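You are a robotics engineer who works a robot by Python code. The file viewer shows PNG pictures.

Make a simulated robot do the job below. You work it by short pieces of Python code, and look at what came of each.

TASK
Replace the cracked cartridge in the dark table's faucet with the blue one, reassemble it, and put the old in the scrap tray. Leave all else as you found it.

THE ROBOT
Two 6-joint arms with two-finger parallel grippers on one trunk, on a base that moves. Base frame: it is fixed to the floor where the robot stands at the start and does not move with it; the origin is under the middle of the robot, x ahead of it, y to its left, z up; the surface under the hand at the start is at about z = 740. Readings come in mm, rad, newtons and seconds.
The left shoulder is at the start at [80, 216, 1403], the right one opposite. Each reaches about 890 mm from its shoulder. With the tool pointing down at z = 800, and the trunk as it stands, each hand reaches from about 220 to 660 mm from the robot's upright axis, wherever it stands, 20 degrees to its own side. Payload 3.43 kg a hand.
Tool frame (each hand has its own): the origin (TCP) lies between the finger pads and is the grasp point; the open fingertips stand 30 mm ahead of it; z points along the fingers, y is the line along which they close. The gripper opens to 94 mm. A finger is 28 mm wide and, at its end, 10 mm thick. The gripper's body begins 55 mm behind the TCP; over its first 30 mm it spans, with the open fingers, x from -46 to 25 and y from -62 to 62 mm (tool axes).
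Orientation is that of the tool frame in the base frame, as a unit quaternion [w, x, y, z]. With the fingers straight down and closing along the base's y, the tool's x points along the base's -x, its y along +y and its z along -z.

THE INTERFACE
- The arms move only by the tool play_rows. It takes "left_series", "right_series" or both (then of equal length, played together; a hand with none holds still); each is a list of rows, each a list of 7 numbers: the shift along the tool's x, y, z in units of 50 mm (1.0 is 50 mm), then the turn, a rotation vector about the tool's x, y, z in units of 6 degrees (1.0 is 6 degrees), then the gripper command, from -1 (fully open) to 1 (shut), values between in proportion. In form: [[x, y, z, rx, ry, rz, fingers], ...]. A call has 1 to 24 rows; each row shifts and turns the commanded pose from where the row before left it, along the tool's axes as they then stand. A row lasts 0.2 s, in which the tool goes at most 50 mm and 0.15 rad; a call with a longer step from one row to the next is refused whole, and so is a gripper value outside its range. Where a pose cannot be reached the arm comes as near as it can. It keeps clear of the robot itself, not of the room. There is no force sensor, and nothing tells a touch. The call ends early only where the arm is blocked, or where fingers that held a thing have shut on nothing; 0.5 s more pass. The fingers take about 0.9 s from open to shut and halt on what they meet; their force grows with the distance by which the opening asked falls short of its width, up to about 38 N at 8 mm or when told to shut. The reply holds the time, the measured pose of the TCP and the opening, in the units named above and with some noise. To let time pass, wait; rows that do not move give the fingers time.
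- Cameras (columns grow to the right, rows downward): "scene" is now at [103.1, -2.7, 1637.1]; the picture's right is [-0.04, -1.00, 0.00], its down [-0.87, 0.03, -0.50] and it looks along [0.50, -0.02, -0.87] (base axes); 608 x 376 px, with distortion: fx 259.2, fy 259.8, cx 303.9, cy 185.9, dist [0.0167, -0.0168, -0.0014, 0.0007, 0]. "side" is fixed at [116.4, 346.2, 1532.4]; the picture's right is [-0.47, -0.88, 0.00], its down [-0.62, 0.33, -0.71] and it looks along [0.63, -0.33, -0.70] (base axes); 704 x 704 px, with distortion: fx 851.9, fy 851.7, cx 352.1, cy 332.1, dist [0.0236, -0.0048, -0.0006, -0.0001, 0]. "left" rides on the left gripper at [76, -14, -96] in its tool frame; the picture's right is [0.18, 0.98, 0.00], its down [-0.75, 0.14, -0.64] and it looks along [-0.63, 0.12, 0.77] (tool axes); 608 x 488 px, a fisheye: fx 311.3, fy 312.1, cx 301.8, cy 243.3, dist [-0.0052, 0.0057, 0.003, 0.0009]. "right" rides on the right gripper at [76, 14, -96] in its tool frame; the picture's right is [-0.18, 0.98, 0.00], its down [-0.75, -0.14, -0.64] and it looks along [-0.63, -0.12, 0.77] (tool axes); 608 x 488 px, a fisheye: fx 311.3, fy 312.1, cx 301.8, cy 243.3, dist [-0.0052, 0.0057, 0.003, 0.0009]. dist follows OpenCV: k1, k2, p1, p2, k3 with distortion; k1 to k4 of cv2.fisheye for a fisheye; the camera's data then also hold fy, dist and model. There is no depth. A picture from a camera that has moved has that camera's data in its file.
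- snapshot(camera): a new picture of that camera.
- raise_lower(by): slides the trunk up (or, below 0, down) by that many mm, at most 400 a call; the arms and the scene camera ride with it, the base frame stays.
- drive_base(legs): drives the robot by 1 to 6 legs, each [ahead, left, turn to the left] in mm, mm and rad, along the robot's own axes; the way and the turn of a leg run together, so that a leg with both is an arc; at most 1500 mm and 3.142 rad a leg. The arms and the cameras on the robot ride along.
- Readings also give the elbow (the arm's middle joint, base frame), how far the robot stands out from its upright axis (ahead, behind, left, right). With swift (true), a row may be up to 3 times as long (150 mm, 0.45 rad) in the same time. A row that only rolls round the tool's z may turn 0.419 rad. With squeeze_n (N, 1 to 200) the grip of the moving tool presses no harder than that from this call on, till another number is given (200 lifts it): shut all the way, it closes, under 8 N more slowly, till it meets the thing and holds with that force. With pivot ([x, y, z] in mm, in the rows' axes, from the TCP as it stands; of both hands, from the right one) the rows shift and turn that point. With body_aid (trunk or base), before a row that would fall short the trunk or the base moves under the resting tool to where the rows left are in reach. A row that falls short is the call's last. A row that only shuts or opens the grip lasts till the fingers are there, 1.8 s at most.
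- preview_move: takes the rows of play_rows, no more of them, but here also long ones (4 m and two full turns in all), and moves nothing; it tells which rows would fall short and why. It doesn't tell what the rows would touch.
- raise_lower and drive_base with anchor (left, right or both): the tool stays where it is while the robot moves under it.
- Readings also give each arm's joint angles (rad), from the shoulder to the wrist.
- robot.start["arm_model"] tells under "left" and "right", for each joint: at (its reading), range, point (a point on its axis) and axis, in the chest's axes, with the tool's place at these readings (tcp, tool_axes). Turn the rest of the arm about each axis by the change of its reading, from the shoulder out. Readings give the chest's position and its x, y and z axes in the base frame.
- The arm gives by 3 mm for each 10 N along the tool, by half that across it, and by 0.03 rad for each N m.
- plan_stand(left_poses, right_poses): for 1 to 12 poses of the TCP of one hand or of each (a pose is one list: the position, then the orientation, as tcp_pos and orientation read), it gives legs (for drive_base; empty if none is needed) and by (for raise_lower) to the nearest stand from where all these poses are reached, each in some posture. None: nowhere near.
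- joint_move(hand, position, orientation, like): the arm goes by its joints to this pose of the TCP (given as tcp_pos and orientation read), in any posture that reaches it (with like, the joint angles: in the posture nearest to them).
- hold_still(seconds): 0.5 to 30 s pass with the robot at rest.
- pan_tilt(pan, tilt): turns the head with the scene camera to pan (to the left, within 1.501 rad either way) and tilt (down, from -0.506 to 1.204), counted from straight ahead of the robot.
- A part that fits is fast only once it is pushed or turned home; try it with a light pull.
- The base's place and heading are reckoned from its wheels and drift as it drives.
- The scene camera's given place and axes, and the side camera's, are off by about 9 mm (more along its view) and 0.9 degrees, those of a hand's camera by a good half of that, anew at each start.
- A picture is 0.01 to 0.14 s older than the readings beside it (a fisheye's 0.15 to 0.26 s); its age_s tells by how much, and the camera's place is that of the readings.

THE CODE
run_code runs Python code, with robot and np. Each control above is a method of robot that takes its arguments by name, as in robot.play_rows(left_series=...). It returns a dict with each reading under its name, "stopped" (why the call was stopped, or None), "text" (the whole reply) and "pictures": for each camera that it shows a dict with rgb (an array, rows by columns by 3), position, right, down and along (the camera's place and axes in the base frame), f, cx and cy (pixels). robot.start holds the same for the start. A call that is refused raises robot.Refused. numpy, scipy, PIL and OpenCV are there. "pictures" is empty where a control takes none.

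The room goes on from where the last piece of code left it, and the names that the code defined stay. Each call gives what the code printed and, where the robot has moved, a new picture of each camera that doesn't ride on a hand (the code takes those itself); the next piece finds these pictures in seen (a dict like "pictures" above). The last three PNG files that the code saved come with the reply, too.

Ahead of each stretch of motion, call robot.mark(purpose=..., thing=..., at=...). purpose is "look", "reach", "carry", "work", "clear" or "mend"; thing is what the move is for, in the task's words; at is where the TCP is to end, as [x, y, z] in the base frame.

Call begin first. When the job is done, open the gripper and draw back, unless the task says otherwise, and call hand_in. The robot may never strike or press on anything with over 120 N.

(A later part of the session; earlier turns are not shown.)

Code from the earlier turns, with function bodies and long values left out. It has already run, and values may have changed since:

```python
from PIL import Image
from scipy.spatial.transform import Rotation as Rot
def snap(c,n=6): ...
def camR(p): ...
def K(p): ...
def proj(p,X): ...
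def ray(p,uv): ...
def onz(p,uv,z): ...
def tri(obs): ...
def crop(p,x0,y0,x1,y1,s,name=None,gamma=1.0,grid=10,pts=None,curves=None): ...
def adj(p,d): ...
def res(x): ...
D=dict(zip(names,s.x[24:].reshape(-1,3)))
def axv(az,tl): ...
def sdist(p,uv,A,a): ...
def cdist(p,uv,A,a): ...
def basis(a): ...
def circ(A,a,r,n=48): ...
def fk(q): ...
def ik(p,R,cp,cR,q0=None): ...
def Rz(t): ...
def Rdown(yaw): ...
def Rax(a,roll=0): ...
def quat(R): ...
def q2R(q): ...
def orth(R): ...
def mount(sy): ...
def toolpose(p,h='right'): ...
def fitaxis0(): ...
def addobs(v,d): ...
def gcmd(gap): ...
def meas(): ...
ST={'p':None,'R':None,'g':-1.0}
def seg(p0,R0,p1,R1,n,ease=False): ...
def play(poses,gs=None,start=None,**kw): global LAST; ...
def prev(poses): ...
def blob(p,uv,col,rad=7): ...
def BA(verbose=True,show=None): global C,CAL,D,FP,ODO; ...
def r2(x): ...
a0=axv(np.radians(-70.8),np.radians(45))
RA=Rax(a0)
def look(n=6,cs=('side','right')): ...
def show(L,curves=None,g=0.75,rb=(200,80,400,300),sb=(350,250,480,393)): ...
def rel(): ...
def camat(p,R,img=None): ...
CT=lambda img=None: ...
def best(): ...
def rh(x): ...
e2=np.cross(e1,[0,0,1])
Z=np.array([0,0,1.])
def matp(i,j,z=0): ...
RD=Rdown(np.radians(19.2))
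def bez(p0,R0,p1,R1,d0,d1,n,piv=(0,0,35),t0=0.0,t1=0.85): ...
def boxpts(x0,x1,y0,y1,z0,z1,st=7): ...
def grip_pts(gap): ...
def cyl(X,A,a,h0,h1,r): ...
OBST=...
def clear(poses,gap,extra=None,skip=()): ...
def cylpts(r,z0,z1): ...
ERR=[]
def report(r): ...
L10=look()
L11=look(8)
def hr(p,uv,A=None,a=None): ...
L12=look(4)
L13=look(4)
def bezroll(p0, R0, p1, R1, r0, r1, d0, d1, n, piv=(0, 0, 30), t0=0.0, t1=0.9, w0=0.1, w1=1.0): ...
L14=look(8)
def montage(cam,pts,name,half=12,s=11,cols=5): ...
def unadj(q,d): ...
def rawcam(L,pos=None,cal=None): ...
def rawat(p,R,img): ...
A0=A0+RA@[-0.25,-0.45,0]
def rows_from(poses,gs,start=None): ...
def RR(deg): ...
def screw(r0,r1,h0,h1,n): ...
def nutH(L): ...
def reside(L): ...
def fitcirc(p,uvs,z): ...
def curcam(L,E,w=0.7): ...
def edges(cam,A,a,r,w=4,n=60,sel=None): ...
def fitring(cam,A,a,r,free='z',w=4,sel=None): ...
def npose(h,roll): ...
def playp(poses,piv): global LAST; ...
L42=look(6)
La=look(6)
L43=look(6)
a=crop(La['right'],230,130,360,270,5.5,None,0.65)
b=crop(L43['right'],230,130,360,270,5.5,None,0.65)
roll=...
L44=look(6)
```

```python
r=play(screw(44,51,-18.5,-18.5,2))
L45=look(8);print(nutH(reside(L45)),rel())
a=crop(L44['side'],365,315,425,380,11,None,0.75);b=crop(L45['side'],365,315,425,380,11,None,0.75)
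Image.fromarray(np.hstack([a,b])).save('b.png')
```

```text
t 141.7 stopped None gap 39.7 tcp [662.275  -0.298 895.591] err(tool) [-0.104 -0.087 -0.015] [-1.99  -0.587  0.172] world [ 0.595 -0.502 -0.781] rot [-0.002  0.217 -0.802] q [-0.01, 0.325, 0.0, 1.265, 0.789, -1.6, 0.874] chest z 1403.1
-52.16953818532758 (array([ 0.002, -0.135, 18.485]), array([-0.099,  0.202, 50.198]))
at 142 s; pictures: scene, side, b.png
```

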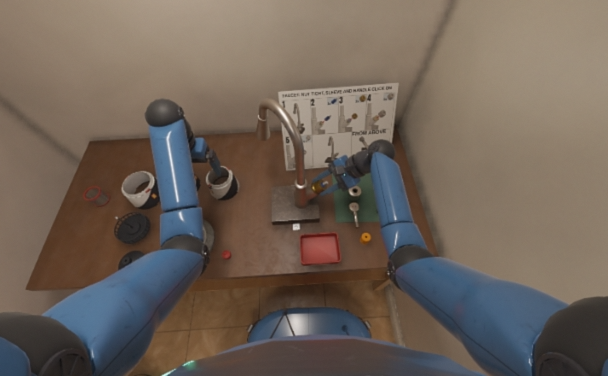

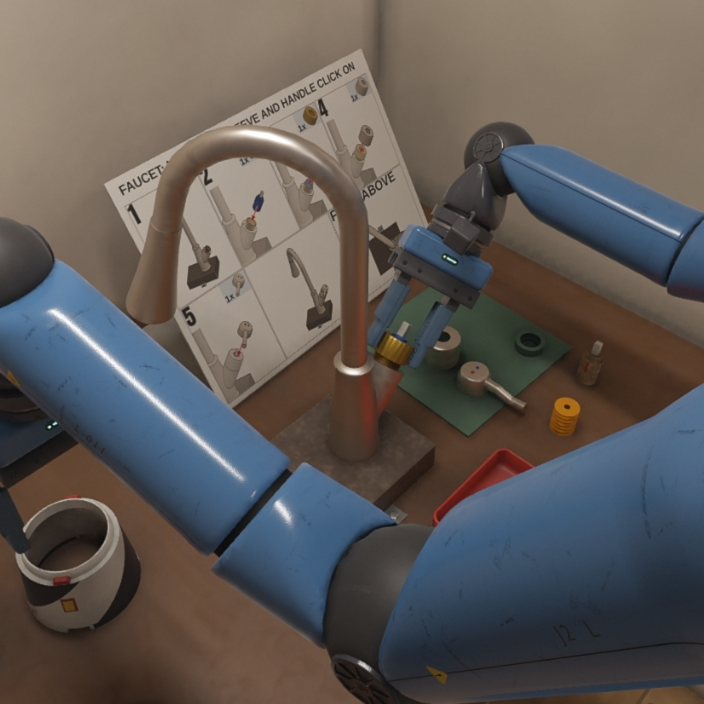

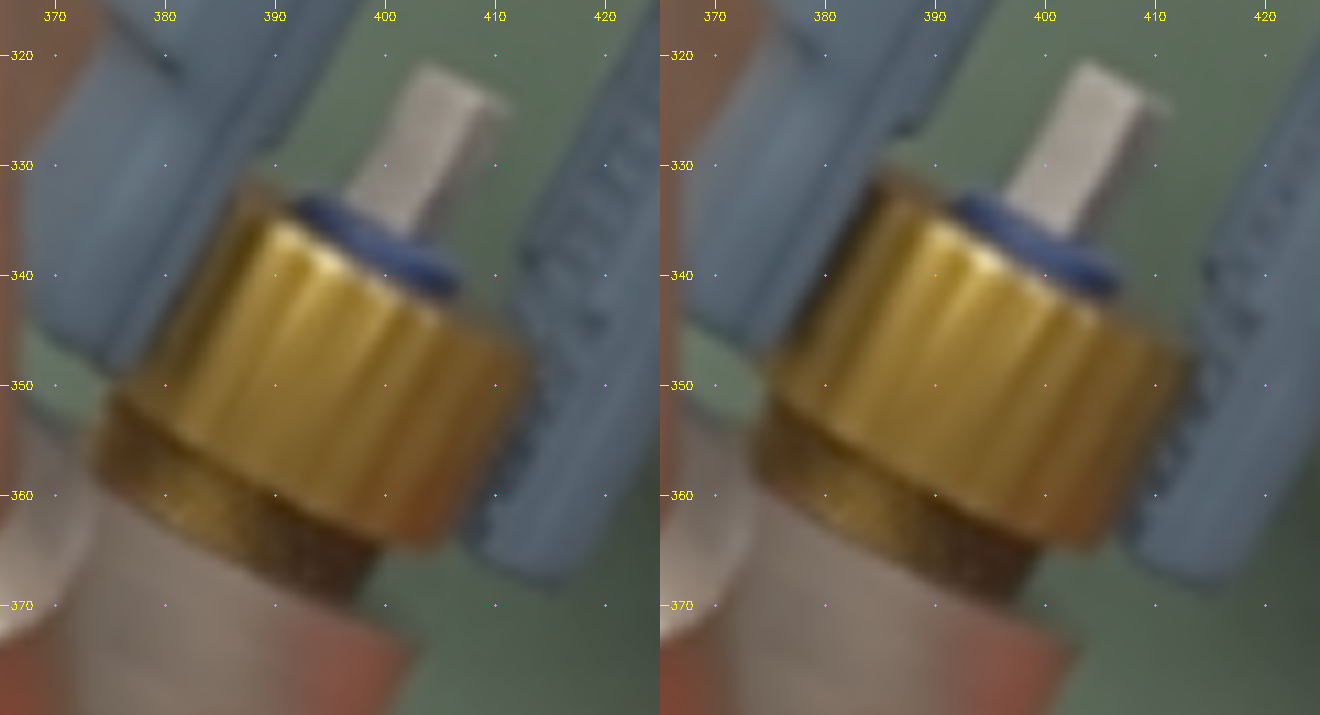

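```python
robot.mark(purpose='clear',thing='nut',at=(A0+10*a0).tolist())
r=play([(ST['p'],ST['R'])],gcmd(58))
OBST['nut']=(A0,a0,-60,-29,20)
SL=D['shole'].copy();GSm=SL+4.0*Z
p1=A0+6*a0
ps=[(A0-10*a0,RR(51)),(p1,RR(48))]+bezroll(p1,RA,GSm+30*Z,RD,48,0,70*a0,70*Z,11,piv=(0,0,30),t0=0.1,t1=0.95,w0=0,w1=0.9)
clear(ps,60)
```

```text
t 142.5 stopped None gap 57.4 tcp [664.578   0.105 895.828] err(tool) [-1.633  1.644 -0.449] [-1.274  1.278  0.346] world [ 1.997  0.5   -0.112] rot [-0.031  0.165  0.246] q [-0.01, 0.326, 0.0, 1.265, 0.789, -1.602, 0.895] chest z 1403.2
clear {'tube': (31.2, 0), 'col': (21.2, 0), 'branch': (21.0, 0), 'spool': (121.8, 12), 'handle': (33.5, 12), 'sleeve': (7.6, 12), 'collar': (14.9, 0), 'old': (141.4, 12), 'oldstem': (132.1, 12), 'holder': (65.2, 12), 'stem': (21.3, 4), 'cart': (18.1, 0), 'nut': (10.1, 0)} max step 22.483942723553017 0.12819448368142614
at 143 s; pictures: scene, side
```

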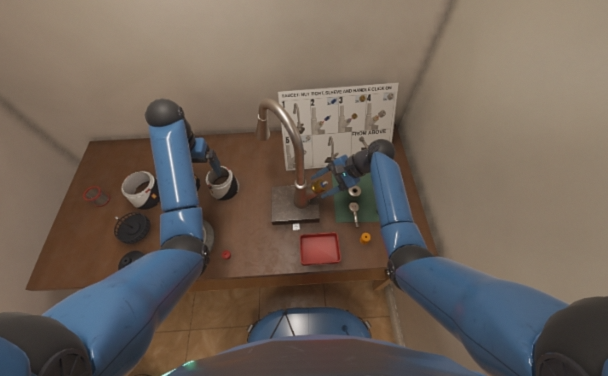

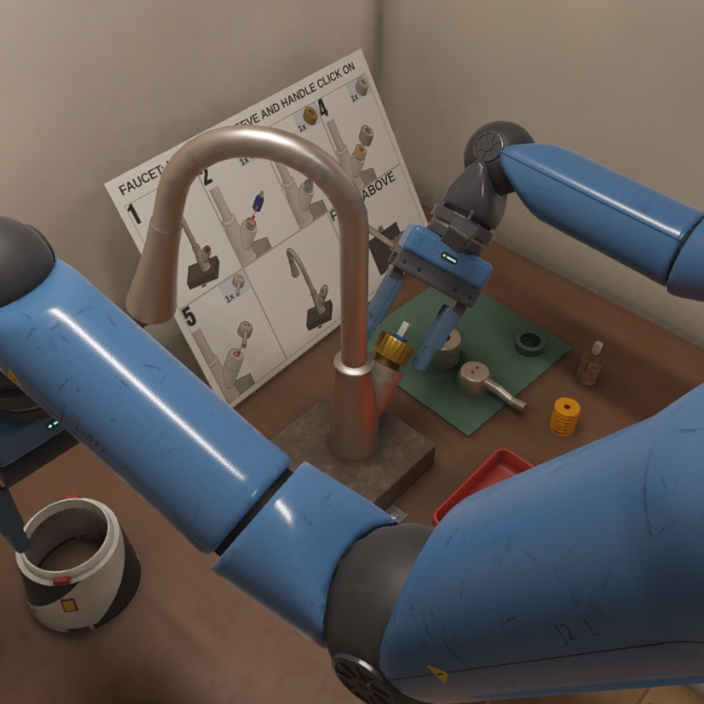

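```python
robot.mark(purpose='reach',thing='sleeve',at=GSm.tolist())
r=play(ps+ps[-1:],gcmd(61))
L46=look(8);E46=ERR[-1][1]
print('nut h',nutH(reside(L46)),nutH(reside(L14)),nutH(reside(L11)))
for L in (L10,L11,L12): print(fitring(CT(L['right']),[-0.3,0,4.4],Z,9.8,'r'))
rs=fitring(CT(L12['right']),[-0.3,0,4.4],Z,9.8,'r')[1]
print('released',fitring(CT(L13['right']),[-0.3,0,3],Z,rs,'z'))
f=fitring(CT(L46['right']),[0,0,34],Z,rs,'z',w=6);print(f)
c46=curcam(L46,E46);print(fitring(c46,SL,Z,rs,'r',w=6),SL)
crop(c46,235,110,355,230,8,'a.png',0.7,curves=[proj(c46,circ(SL,Z,rs))])
a=crop(L11['side'],365,315,425,380,11,None,0.75);b=crop(L46['side'],365,315,425,380,11,None,0.75)
Image.fromarray(np.hstack([a,b])).save('b.png')
```

```text
t 145.6 stopped None gap 60.7 tcp [ 730.138 -103.539  813.301] err(tool) [ 1.099 -0.674  0.234] [ 0.215 -1.364 -0.264] world [-0.285 -1.179  0.015] rot [-0.034  0.524  0.057] q [-0.063, 0.442, 0.0, 1.016, 0.003, -1.466, 0.03] chest z 1403.6
nut h -51.32141064217759 -51.326928606343934 -51.72267943929048
(array([-0.702, -0.132,  4.4  ]), np.float64(9.760413081692915), 53, 0.13404947994800737)
(array([-0.63 , -0.168,  4.4  ]), np.float64(9.84621962588149), 57, 0.10177276700759193)
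(array([-0.724, -0.159,  4.4  ]), np.float64(9.7685020056226), 60, 0.06768673225095219)
released (array([-1.558, -0.13 ,  2.607]), np.float64(9.7685020056226), 60, 0.06360949103565944)
(array([-2.942, -0.089, 35.516]), np.float64(9.7685020056226), 60, 0.07043276477626692)
(array([ 732.373, -102.674,  779.536]), np.float64(9.628819694734922), 60, 0.08173806437819267) [ 730.954 -102.541  779.536]
at 146 s; pictures: scene, side, a.png, b.png
```

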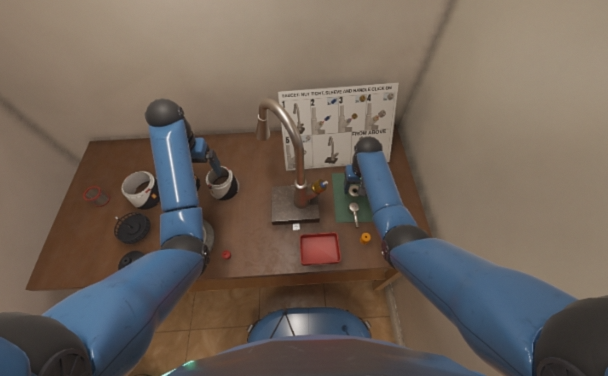

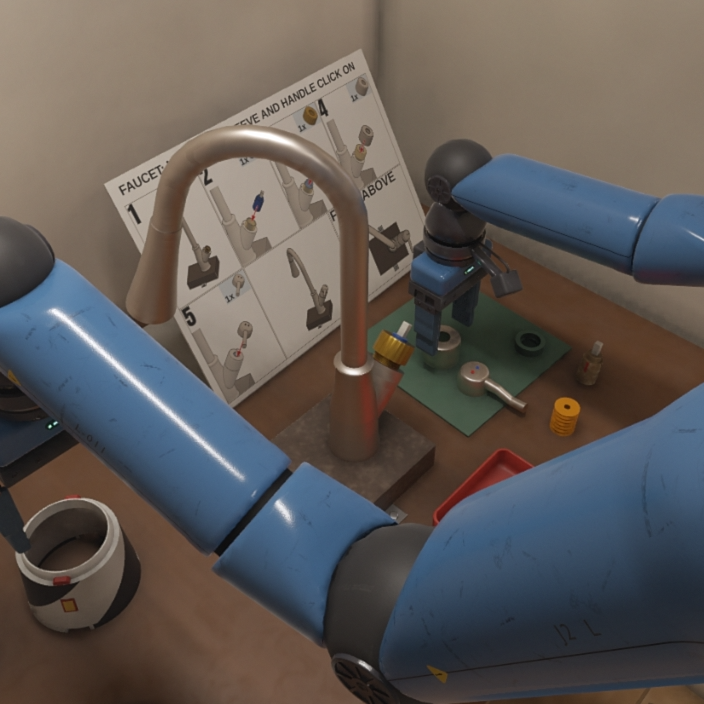

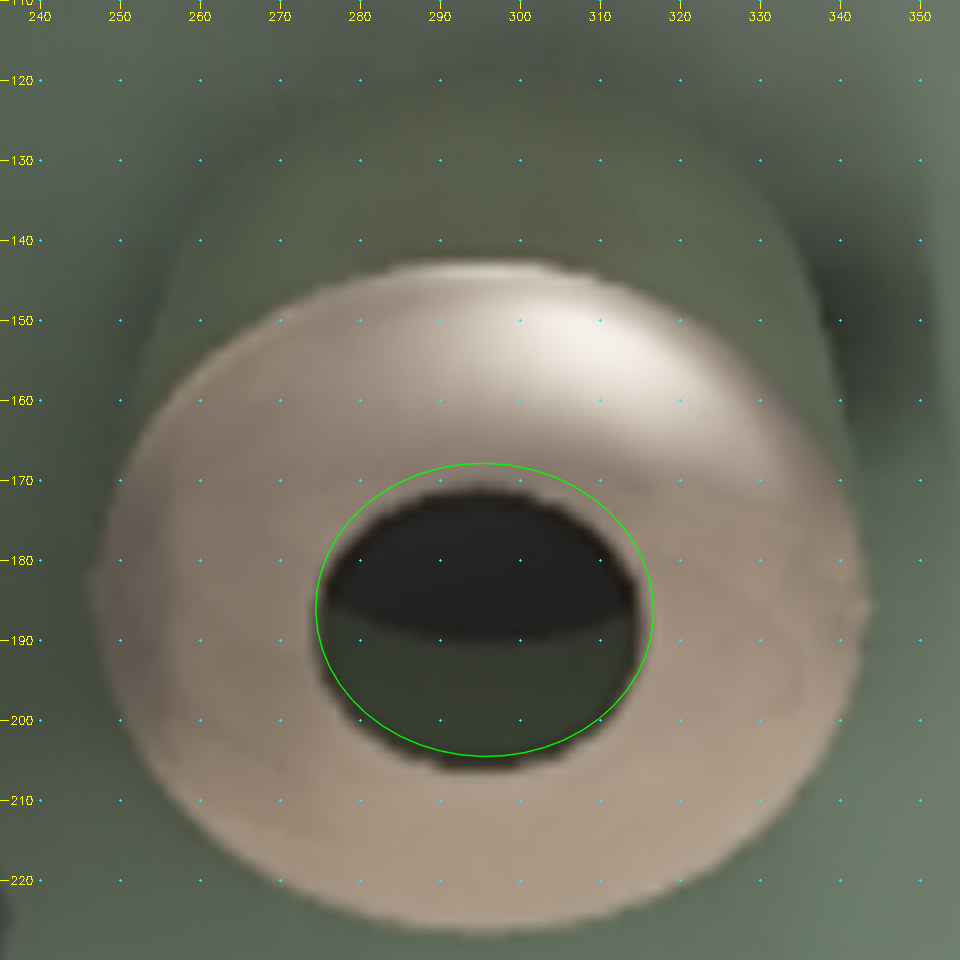

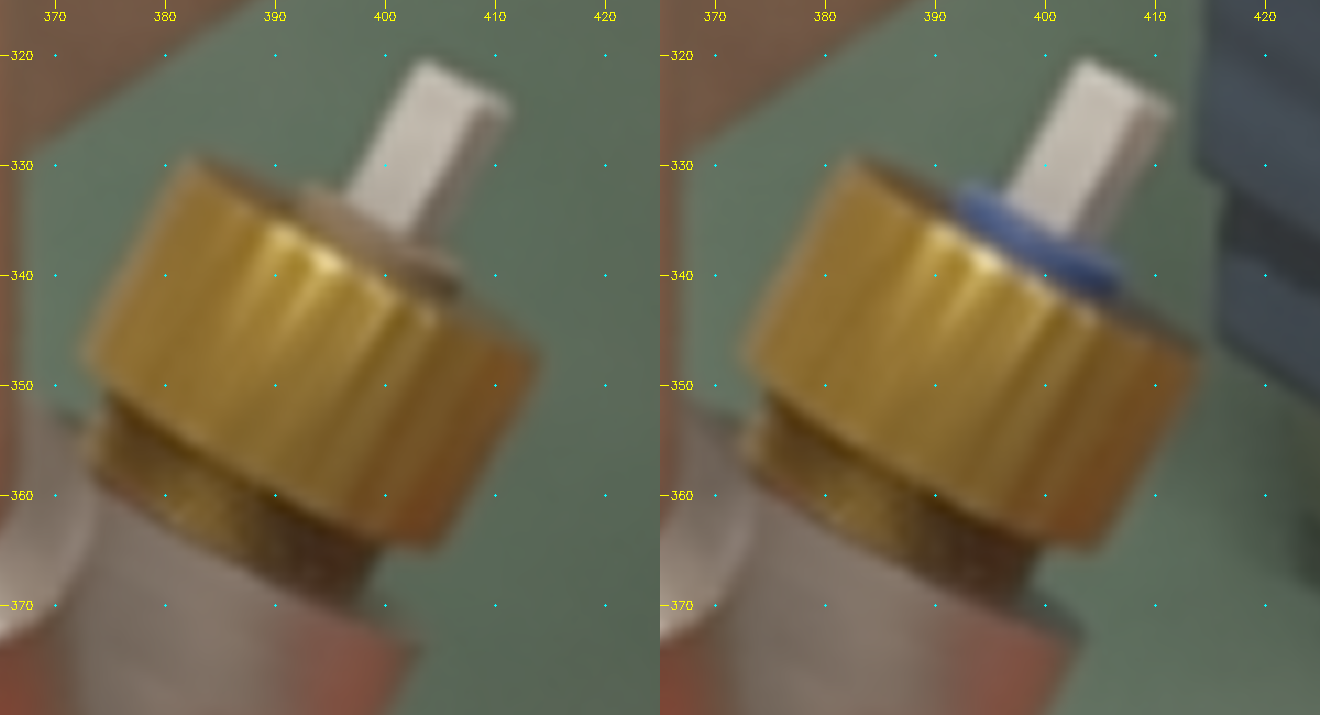

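```python
GSm=np.array([732.2,-102.2,783.2])
r=play(seg(ST['p'],ST['R'],GSm,RD,3,True)+[(GSm,RD)]*2,[gcmd(61)]*3+[1,1])
L47=look(8)
f=fitring(CT(L47['right']),[0,0,4.4],Z,rs,'z',w=6);print(f)
a=crop(L12['right'],225,120,365,280,5,None,0.7);b=crop(L47['right'],225,120,365,280,5,None,0.7)
Image.fromarray(np.hstack([a,b])).save('a.png')
```

```text
t 147.8 stopped None gap 45.2 tcp [ 730.451 -103.735  782.641] err(tool) [ 2.156 -0.874  0.559] [1.959 0.153 0.3  ] world [-1.824 -1.017 -0.429] rot [-0.094  0.178  0.043] q [-0.063, 0.48, 0.0, 0.852, 0.003, -1.337, 0.031] chest z 1403.7
(array([-0.755, -0.104,  4.259]), np.float64(9.7685020056226), 60, 0.07115537926347205)
at 148 s; pictures: scene, side, a.png
```

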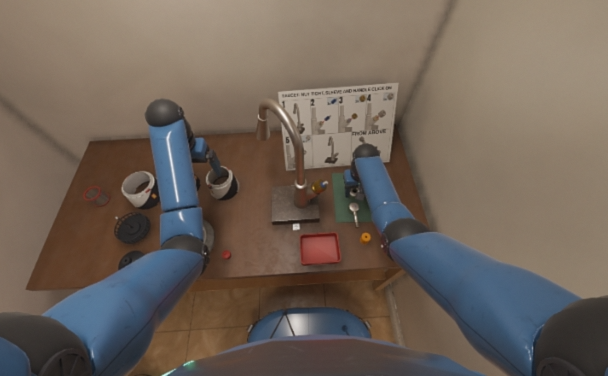

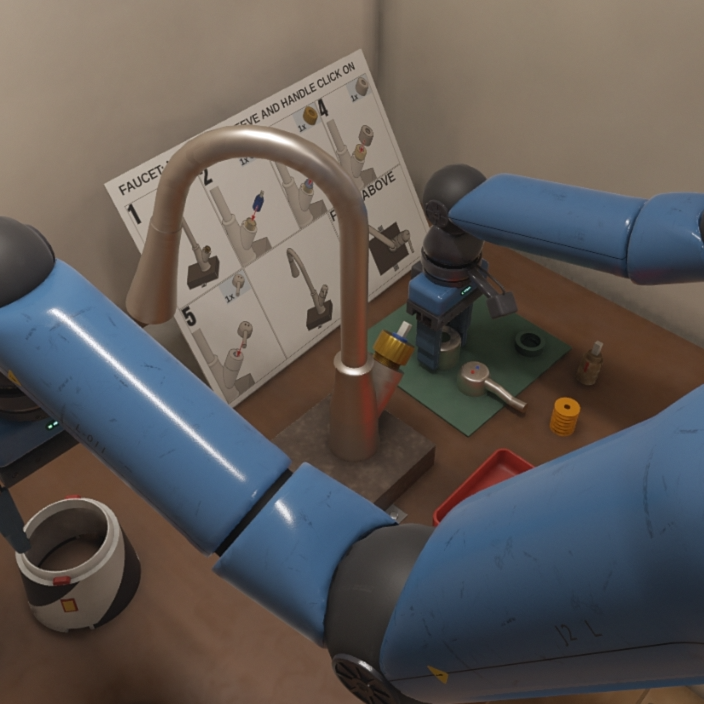

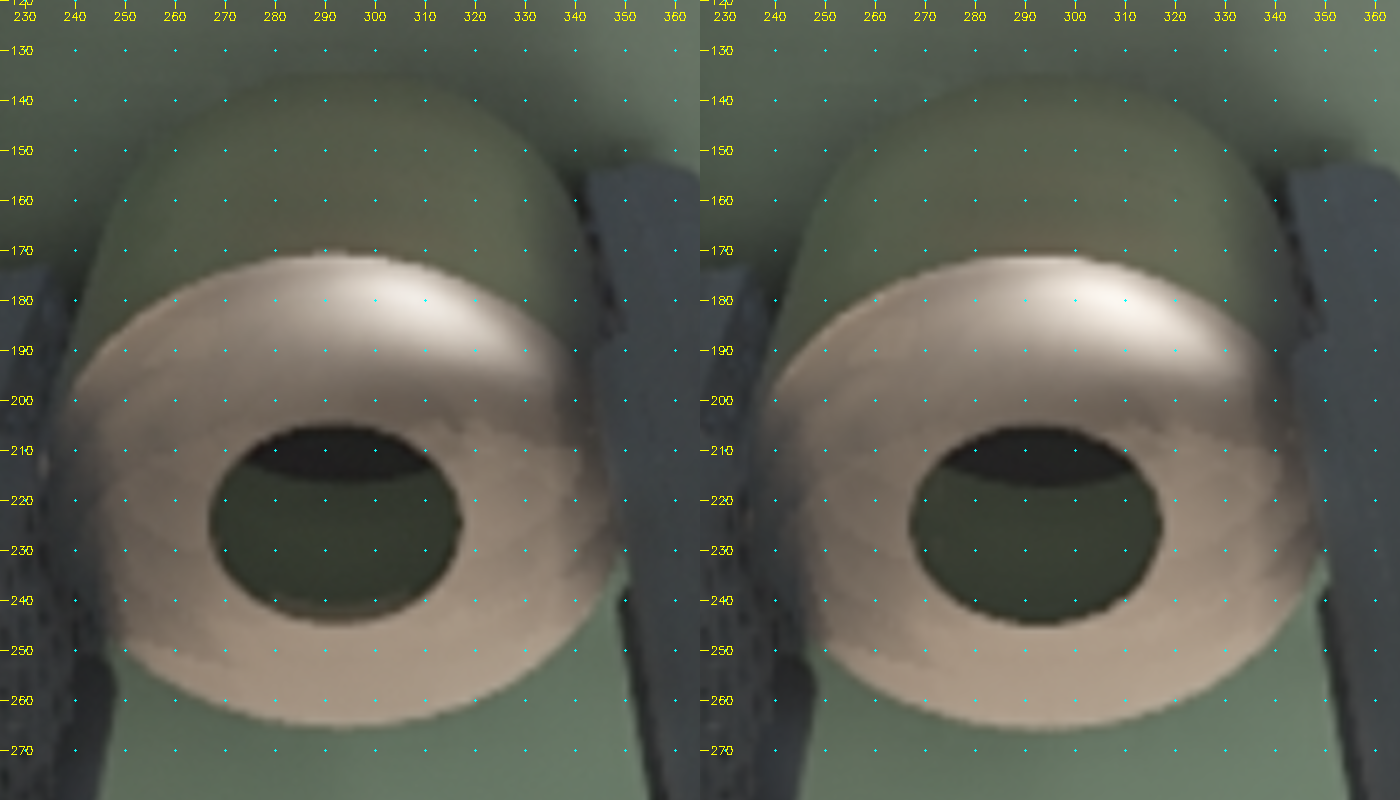

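```python
del OBST['sleeve']
offS=RA@[0.4,0.5,0]
p1=ST['p']+8*Z
ps=[(p1,RD)]+bez(p1,RD,A0+38*a0+offS,RA,110*Z+10*e2,45*a0,12,piv=(0,0,40),t0=0.05,t1=0.9)+[(A0+h*a0+offS,RA) for h in (30,22,15,15)]
clear(ps[:-4],46,cylpts(23.4,4,40))
robot.mark(purpose='carry',thing='sleeve',at=(A0-20*a0).tolist())
r=play(ps)
L48=look(8)
ct=CT(L48['right'])
crop(ct,225,95,365,270,5.5,'a.png',0.65,curves=[proj(ct,circ(np.array([-0.7,-0.1,z]),Z,r_)) for z,r_ in [(74.3,23.3),(66.2,19.7)]])
crop(L48['side'],360,285,445,385,10,'b.png',0.75,curves=[proj(L48['side'],[A0+h*a0 for h in (-70,20)])])
```

```text
clear {'tube': (60.0, 12), 'col': (51.5, 12), 'branch': (58.0, 12), 'spool': (103.1, 0), 'handle': (19.3, 0), 'collar': (41.6, 12), 'old': (126.1, 0), 'oldstem': (119.6, 0), 'holder': (64.9, 0), 'stem': (18.2, 12), 'cart': (26.3, 12), 'nut': (27.1, 12)} max step 22.802737909861182 0.08838549127067401
t 151.4 stopped None gap 45.2 tcp [670.668 -21.949 920.057] err(tool) [-1.204  0.255 -0.224] [-2.198  0.443 -0.38 ] world [1.596 0.591 0.46 ] rot [ 0.015 -0.176  0.333] q [0.037, 0.321, 0.0, 1.346, 0.791, -1.684, 0.024] chest z 1403.7
at 151 s; pictures: scene, side, a.png, b.png
```

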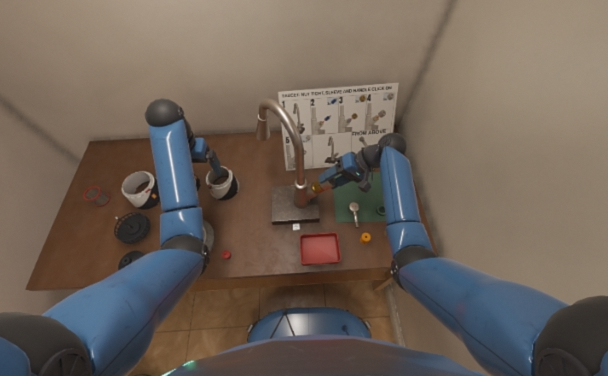

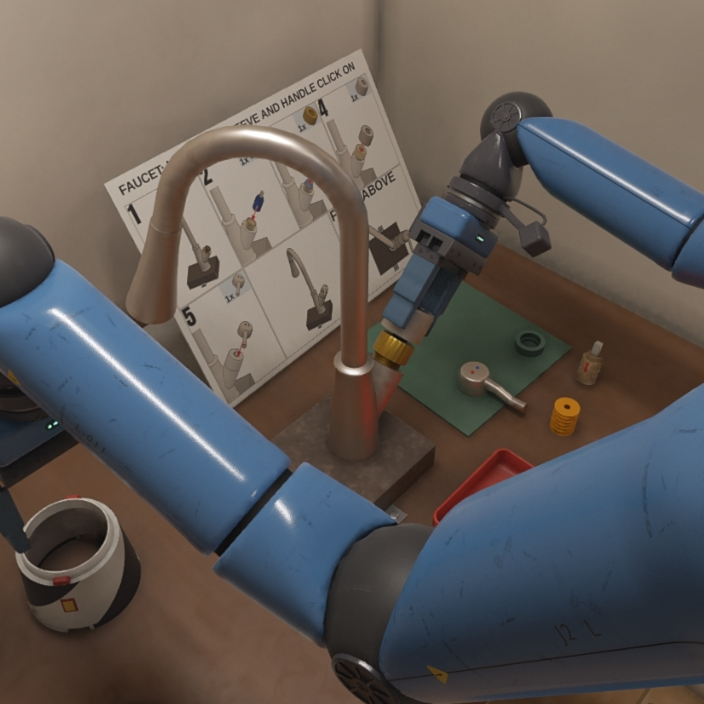

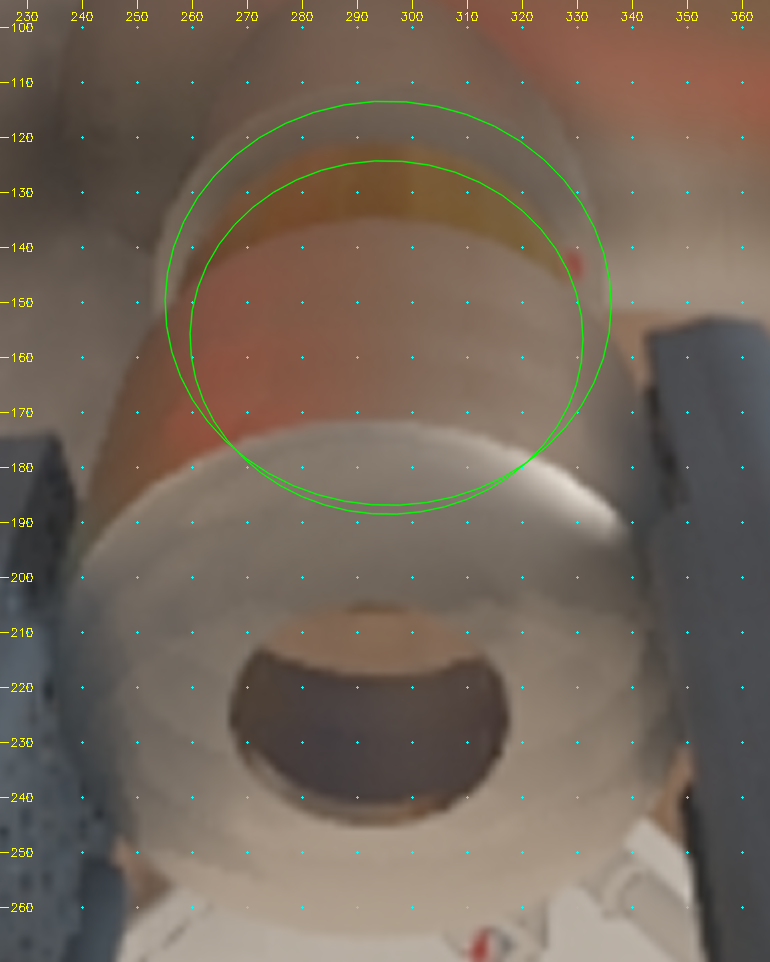

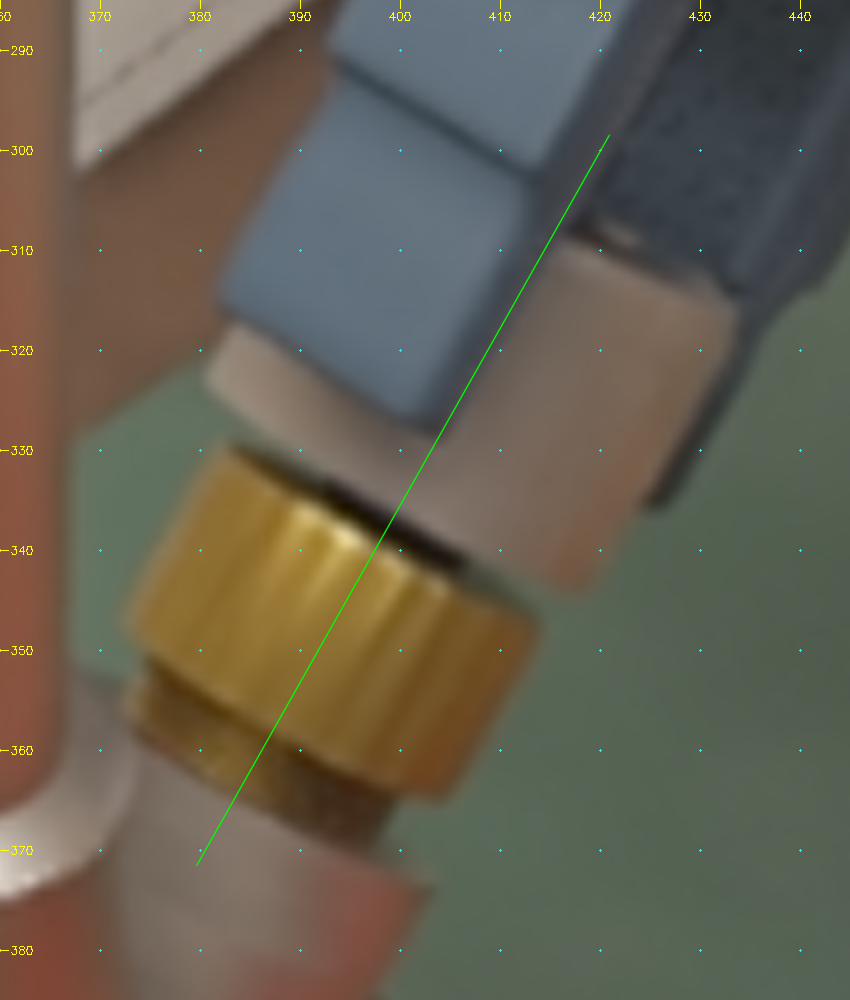

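```python
offS=RA@[1.3,0.0,0]
r=play([(A0+h*a0+offS,RA) for h in (13,10.5,8,4)]+[(A0+h*a0+RA@[0.8,0.2,0],RA) for h in (-2,-8,-13,-17,-20)])
L49=look(8);print(rel(),fitring(CT(L49['right']),[-0.7,0,4.4],Z,rs,'z',w=4))
show(L49,None,g=0.65,rb=(225,100,365,270),sb=(360,295,440,395))
```

```text
t 153.5 stopped None gap 45.2 tcp [661.172   0.351 895.827] err(tool) [ 0.031  0.522 -0.991] [-1.371 -0.143 -0.345] world [ 0.744 -0.099  0.606] rot [ 0.048 -0.225  0.271] q [-0.014, 0.319, 0.0, 1.274, 0.785, -1.597, 0.007] chest z 1403.7
(array([ 0.831,  0.722, 19.009]), array([ 0.048, -0.225,  0.271])) (array([-0.815, -0.125,  4.248]), np.float64(9.7685020056226), 52, 0.12536279749992943)
at 153 s; pictures: scene, side, a.png, b.png
```

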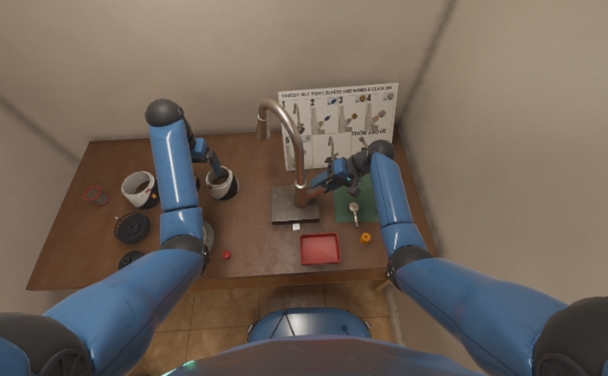

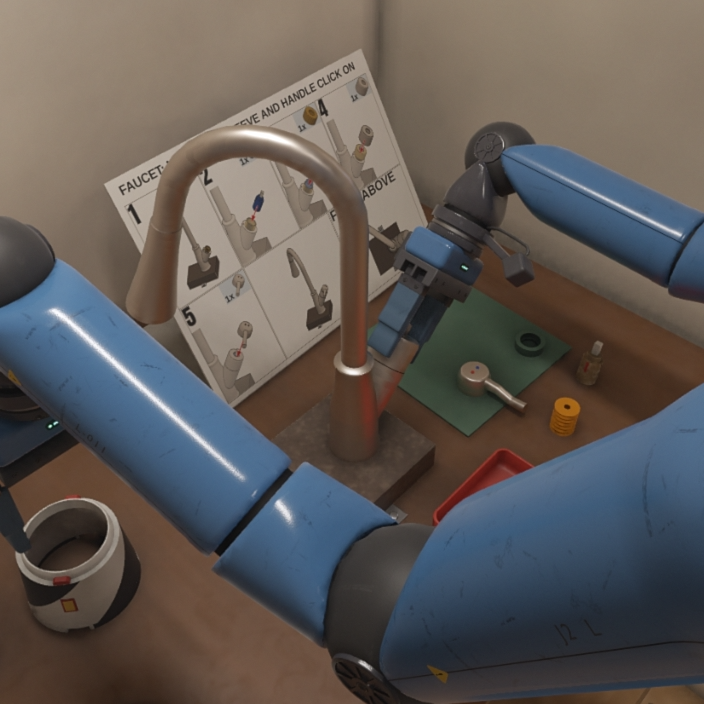

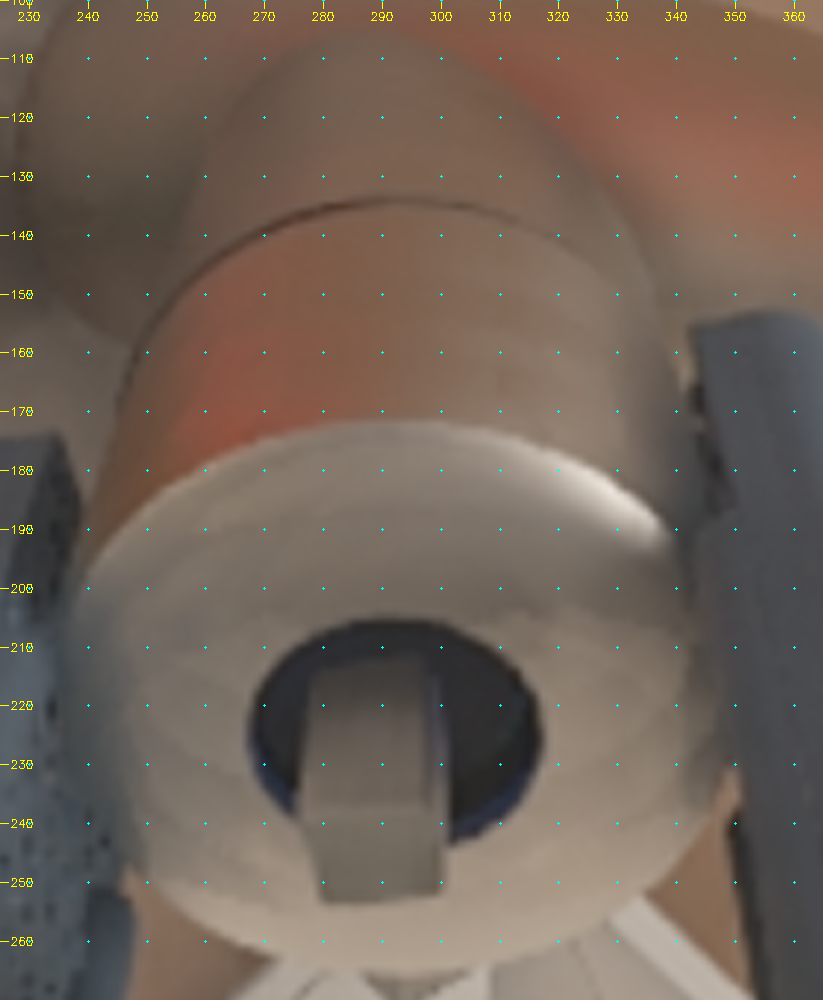

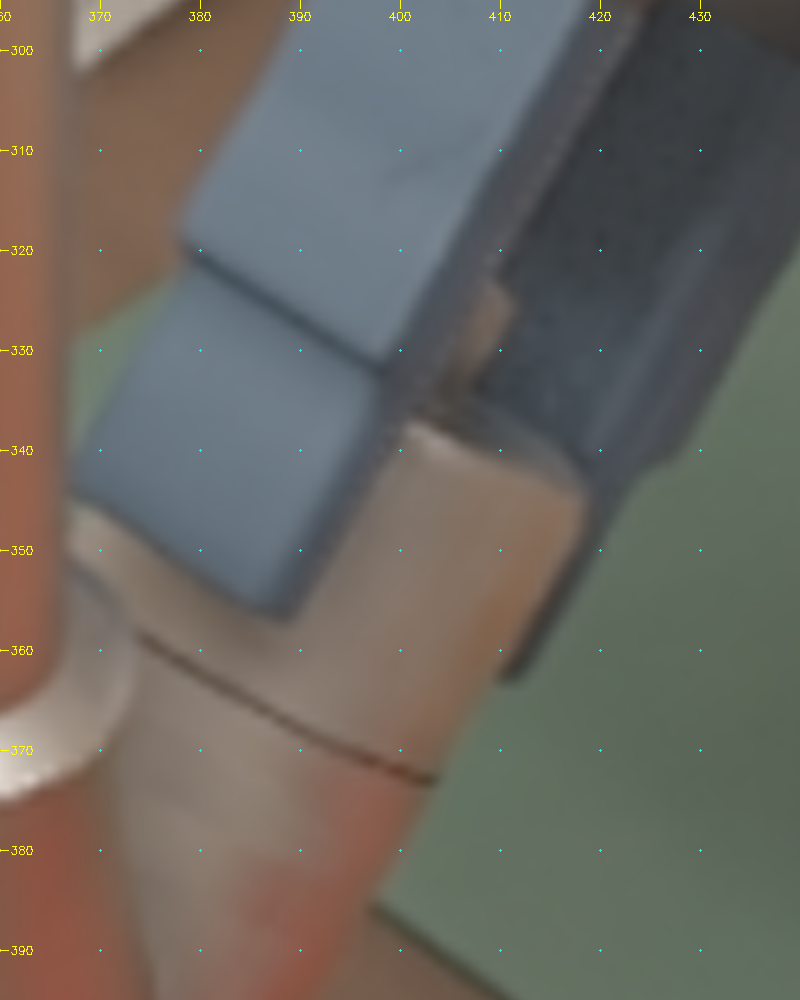

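```python
robot.mark(purpose='work',thing='sleeve',at=(A0-20*a0).tolist())
offS=RA@[0.8,-0.1,0]
r=play([(A0+h*a0+offS,RA) for h in (-22,-24,-26,-26)])
L50=look(8);print(rel(),fitring(CT(L50['right']),[-0.7,0,4.4],Z,rs,'z',w=4))
a=crop(L10['side'],360,315,430,395,10,None,0.7);b=crop(L50['side'],360,315,430,395,10,None,0.7)
Image.fromarray(np.hstack([a,b])).save('b.png')
a=crop(L10['right'],225,120,365,280,5,None,0.7);b=crop(L50['right'],225,120,365,280,5,None,0.7)
Image.fromarray(np.hstack([a,b])).save('a.png')
```

```text
t 154.3 stopped None gap 45.2 tcp [661.691   0.348 894.703] err(tool) [-0.458 -0.095 -6.319] [-1.326 -0.651 -7.012] world [ 2.479 -4.407  4.449] rot [-0.118 -0.01   0.26 ] q [-0.017, 0.325, 0.0, 1.262, 0.787, -1.593, 0.005] chest z 1402.6
(array([ 0.342, -0.195, 19.681]), array([-0.118, -0.01 ,  0.26 ])) (array([-0.96 , -0.139,  4.407]), np.float64(9.7685020056226), 54, 0.1388110302924799)
at 154 s; pictures: scene, side, b.png, a.png
```

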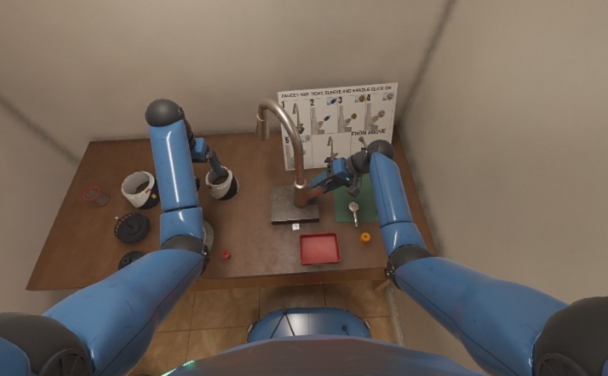

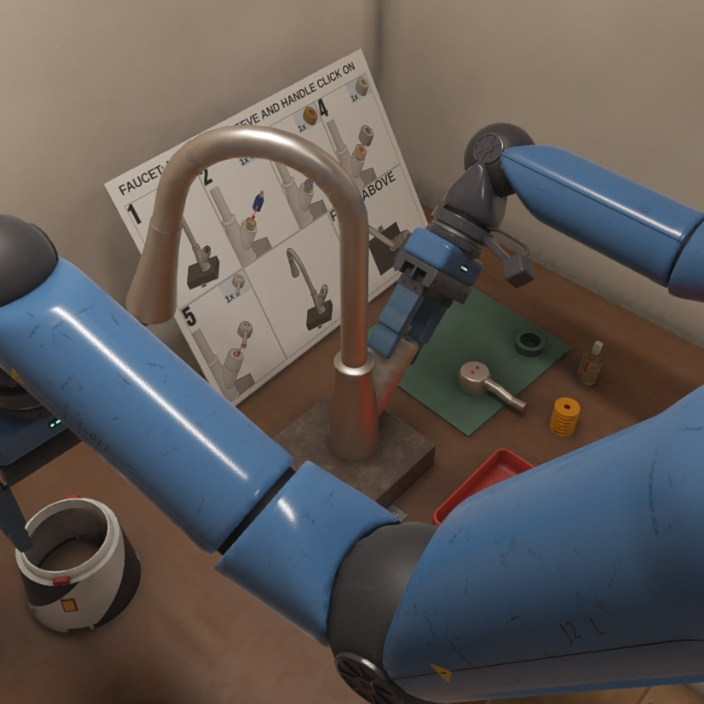

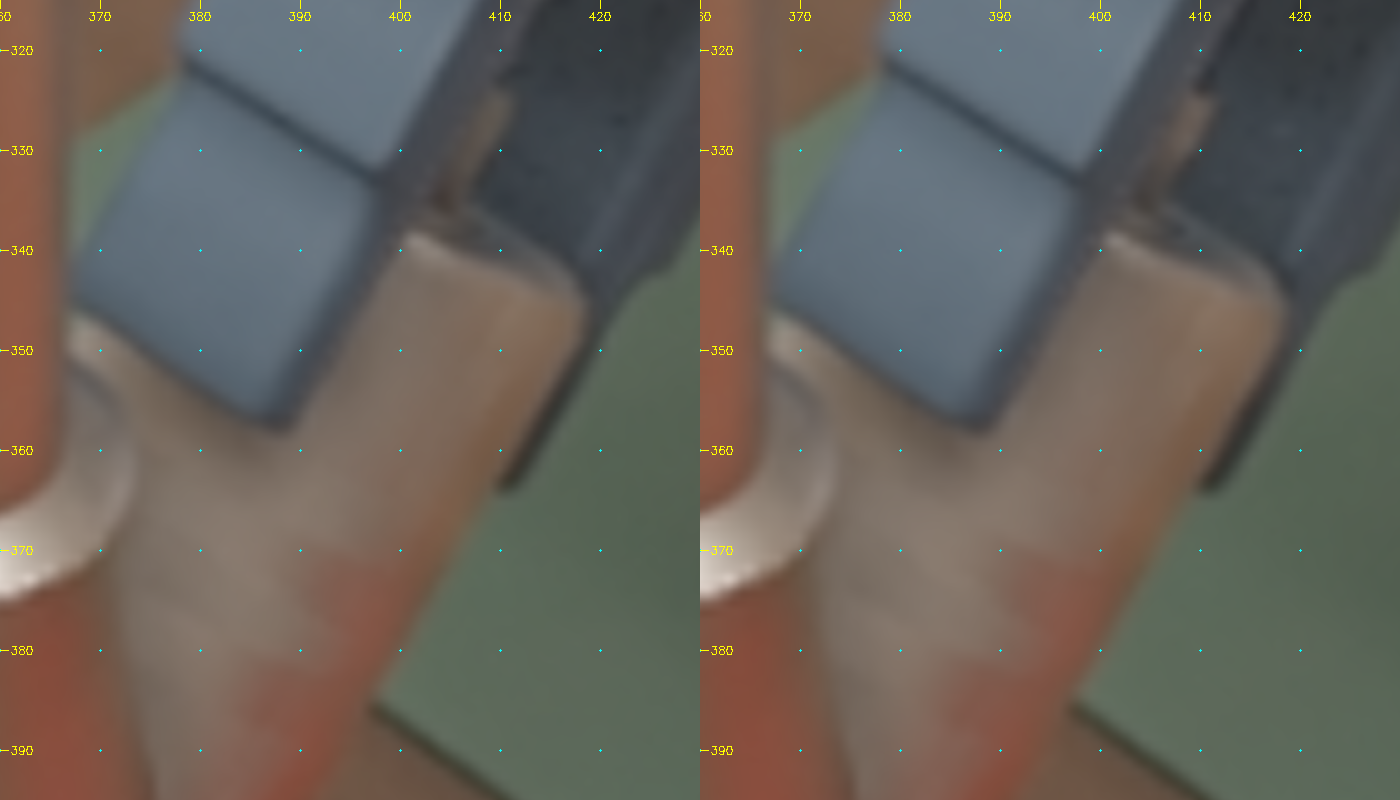

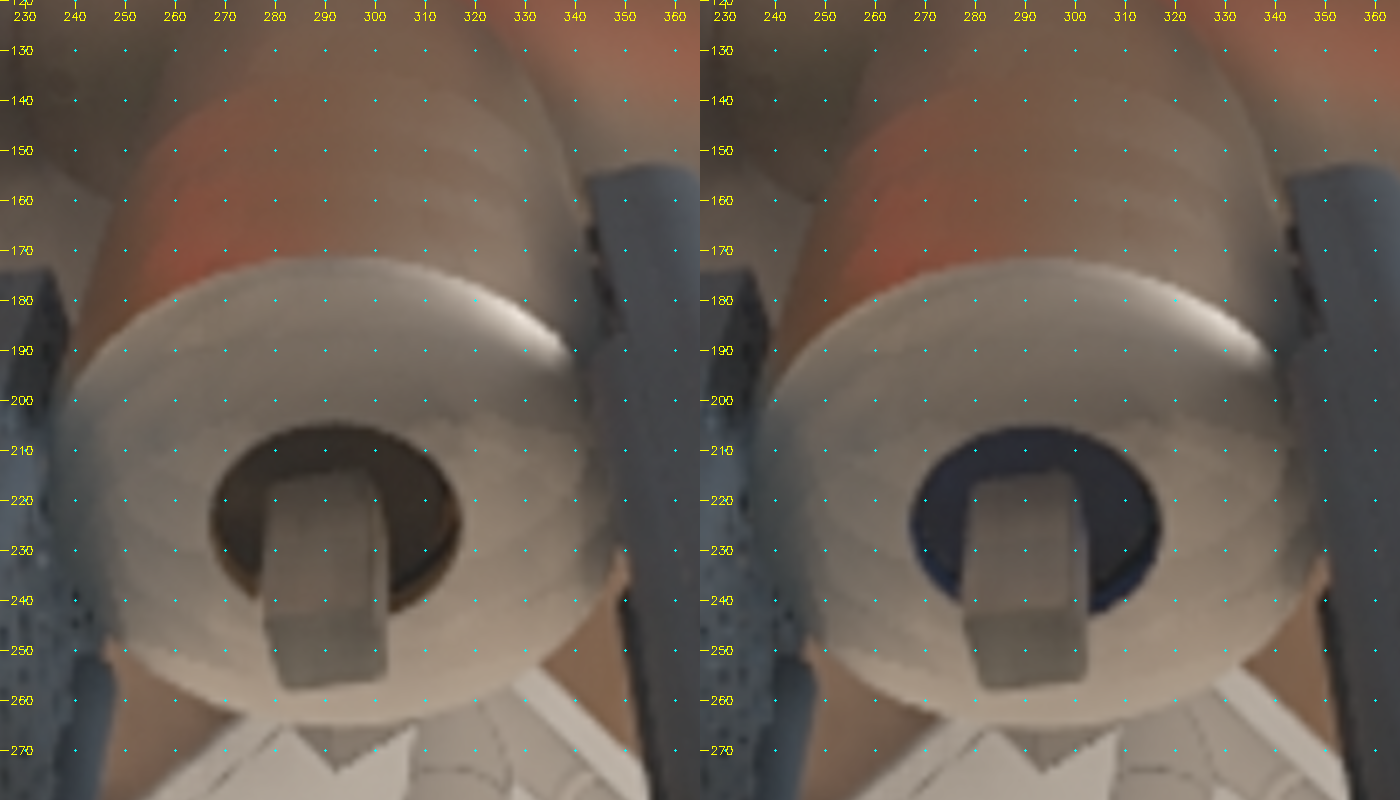

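```python
r=play([(A0+h*a0+offS,RA) for h in (-22,-19.5,-17.8,-17.8)])
L51=look(8);print(rel(),fitring(CT(L51['right']),[-0.7,0,4.4],Z,rs,'z',w=4))
a=crop(L50['side'],360,315,430,395,10,None,0.7);b=crop(L51['side'],360,315,430,395,10,None,0.7)
Image.fromarray(np.hstack([a,b])).save('b.png')
```

```text
t 155.2 stopped None gap 45.2 tcp [661.75    0.296 894.756] err(tool) [-0.498 -0.107  1.795] [-1.359 -0.584  1.255] world [ 0.602  1.093 -1.323] rot [-0.078  0.074  0.29 ] q [-0.012, 0.319, 0.0, 1.272, 0.787, -1.6, 0.005] chest z 1403.3
(array([ 0.302, -0.207, 19.595]), array([-0.078,  0.074,  0.29 ])) (array([-0.974, -0.143,  4.394]), np.float64(9.7685020056226), 54, 0.14114065279041085)
at 155 s; pictures: scene, side, b.png
```

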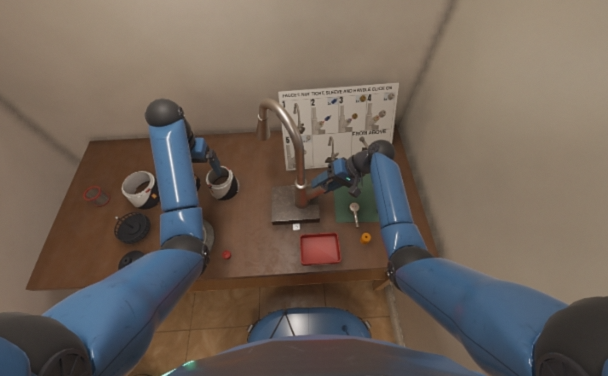

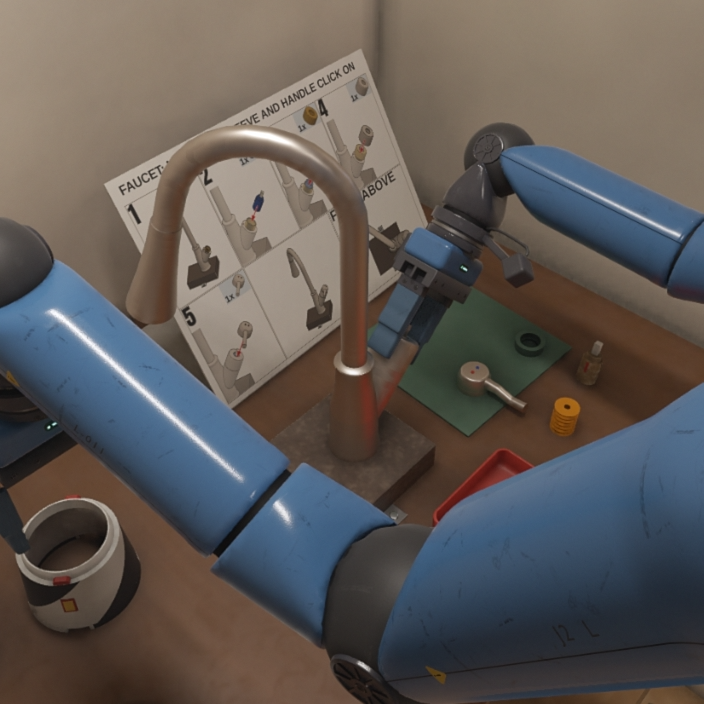

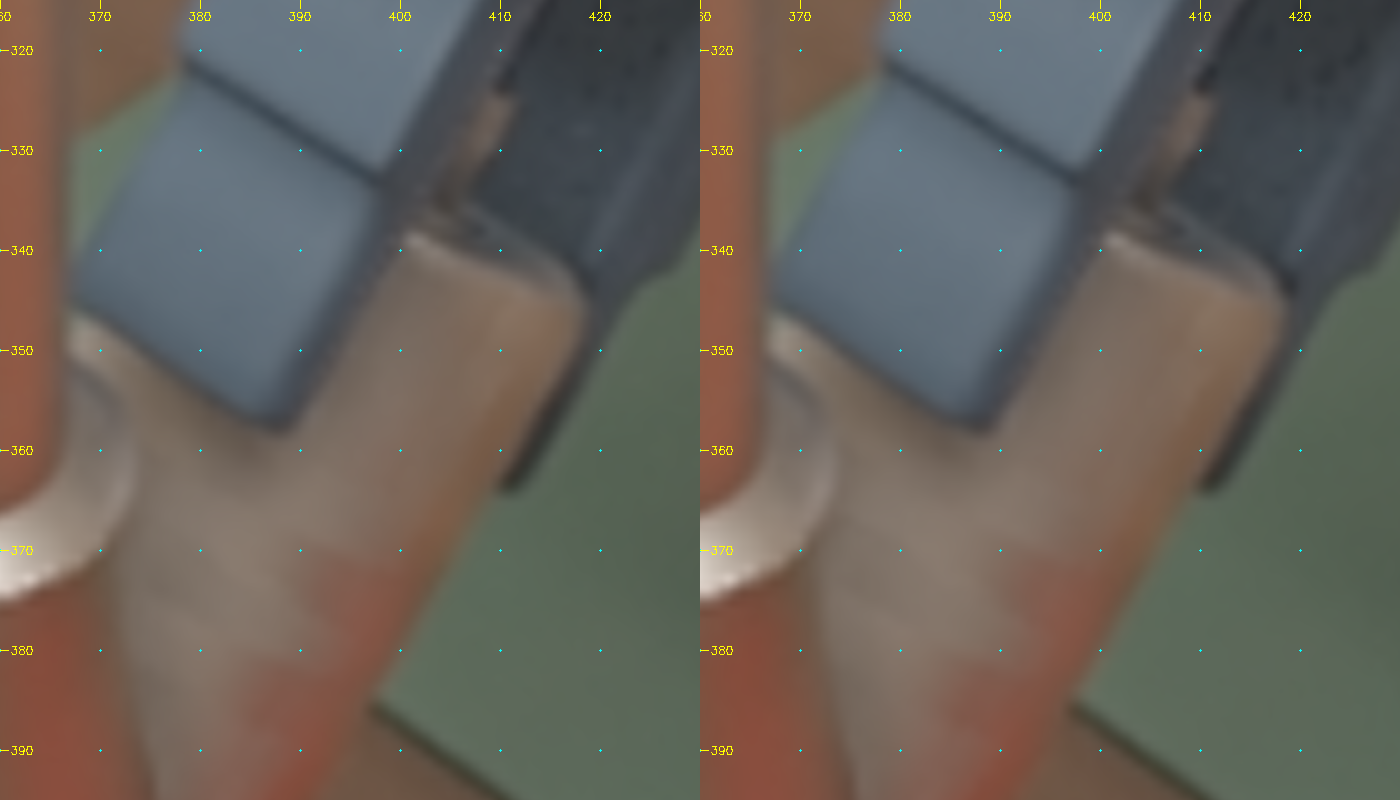

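```python
robot.mark(purpose='clear',thing='sleeve',at=(A0+12*a0).tolist())
r=play([(A0-19*a0+offS,RA)]*2,gcmd(57))
OBST['branch']=(A0,a0,-130,-24,23.5)
HD=(D['hred']+D['hblue'])/2;GHm=HD+4.8*Z
p1=A0+10*a0
ps=[(A0-9*a0+offS,RA),(p1,RA)]+bez(p1,RA,GHm+26*Z,RD,70*a0,90*Z+15*e2,12,piv=(0,0,30),t0=0.1,t1=0.95)
clear(ps,57)
```

```text
t 156.0 stopped None gap 57.2 tcp [662.052  -0.765 896.464] err(tool) [-0.433  0.322 -1.391] [-2.246  0.275 -0.642] world [ 1.432 -0.039  0.93 ] rot [-0.141  0.007  0.31 ] q [-0.012, 0.323, 0.0, 1.271, 0.787, -1.6, 0.007] chest z 1402.8
clear {'tube': (23.6, 0), 'col': (13.6, 0), 'branch': (4.9, 0), 'spool': (86.3, 13), 'handle': (7.0, 13), 'collar': (13.5, 0), 'old': (93.5, 13), 'oldstem': (94.3, 13), 'holder': (47.6, 13), 'stem': (20.4, 3), 'cart': (16.4, 0), 'nut': (8.4, 0)} max step 21.975402441853547 0.08838549127067401
at 156 s; pictures: scene, side
```

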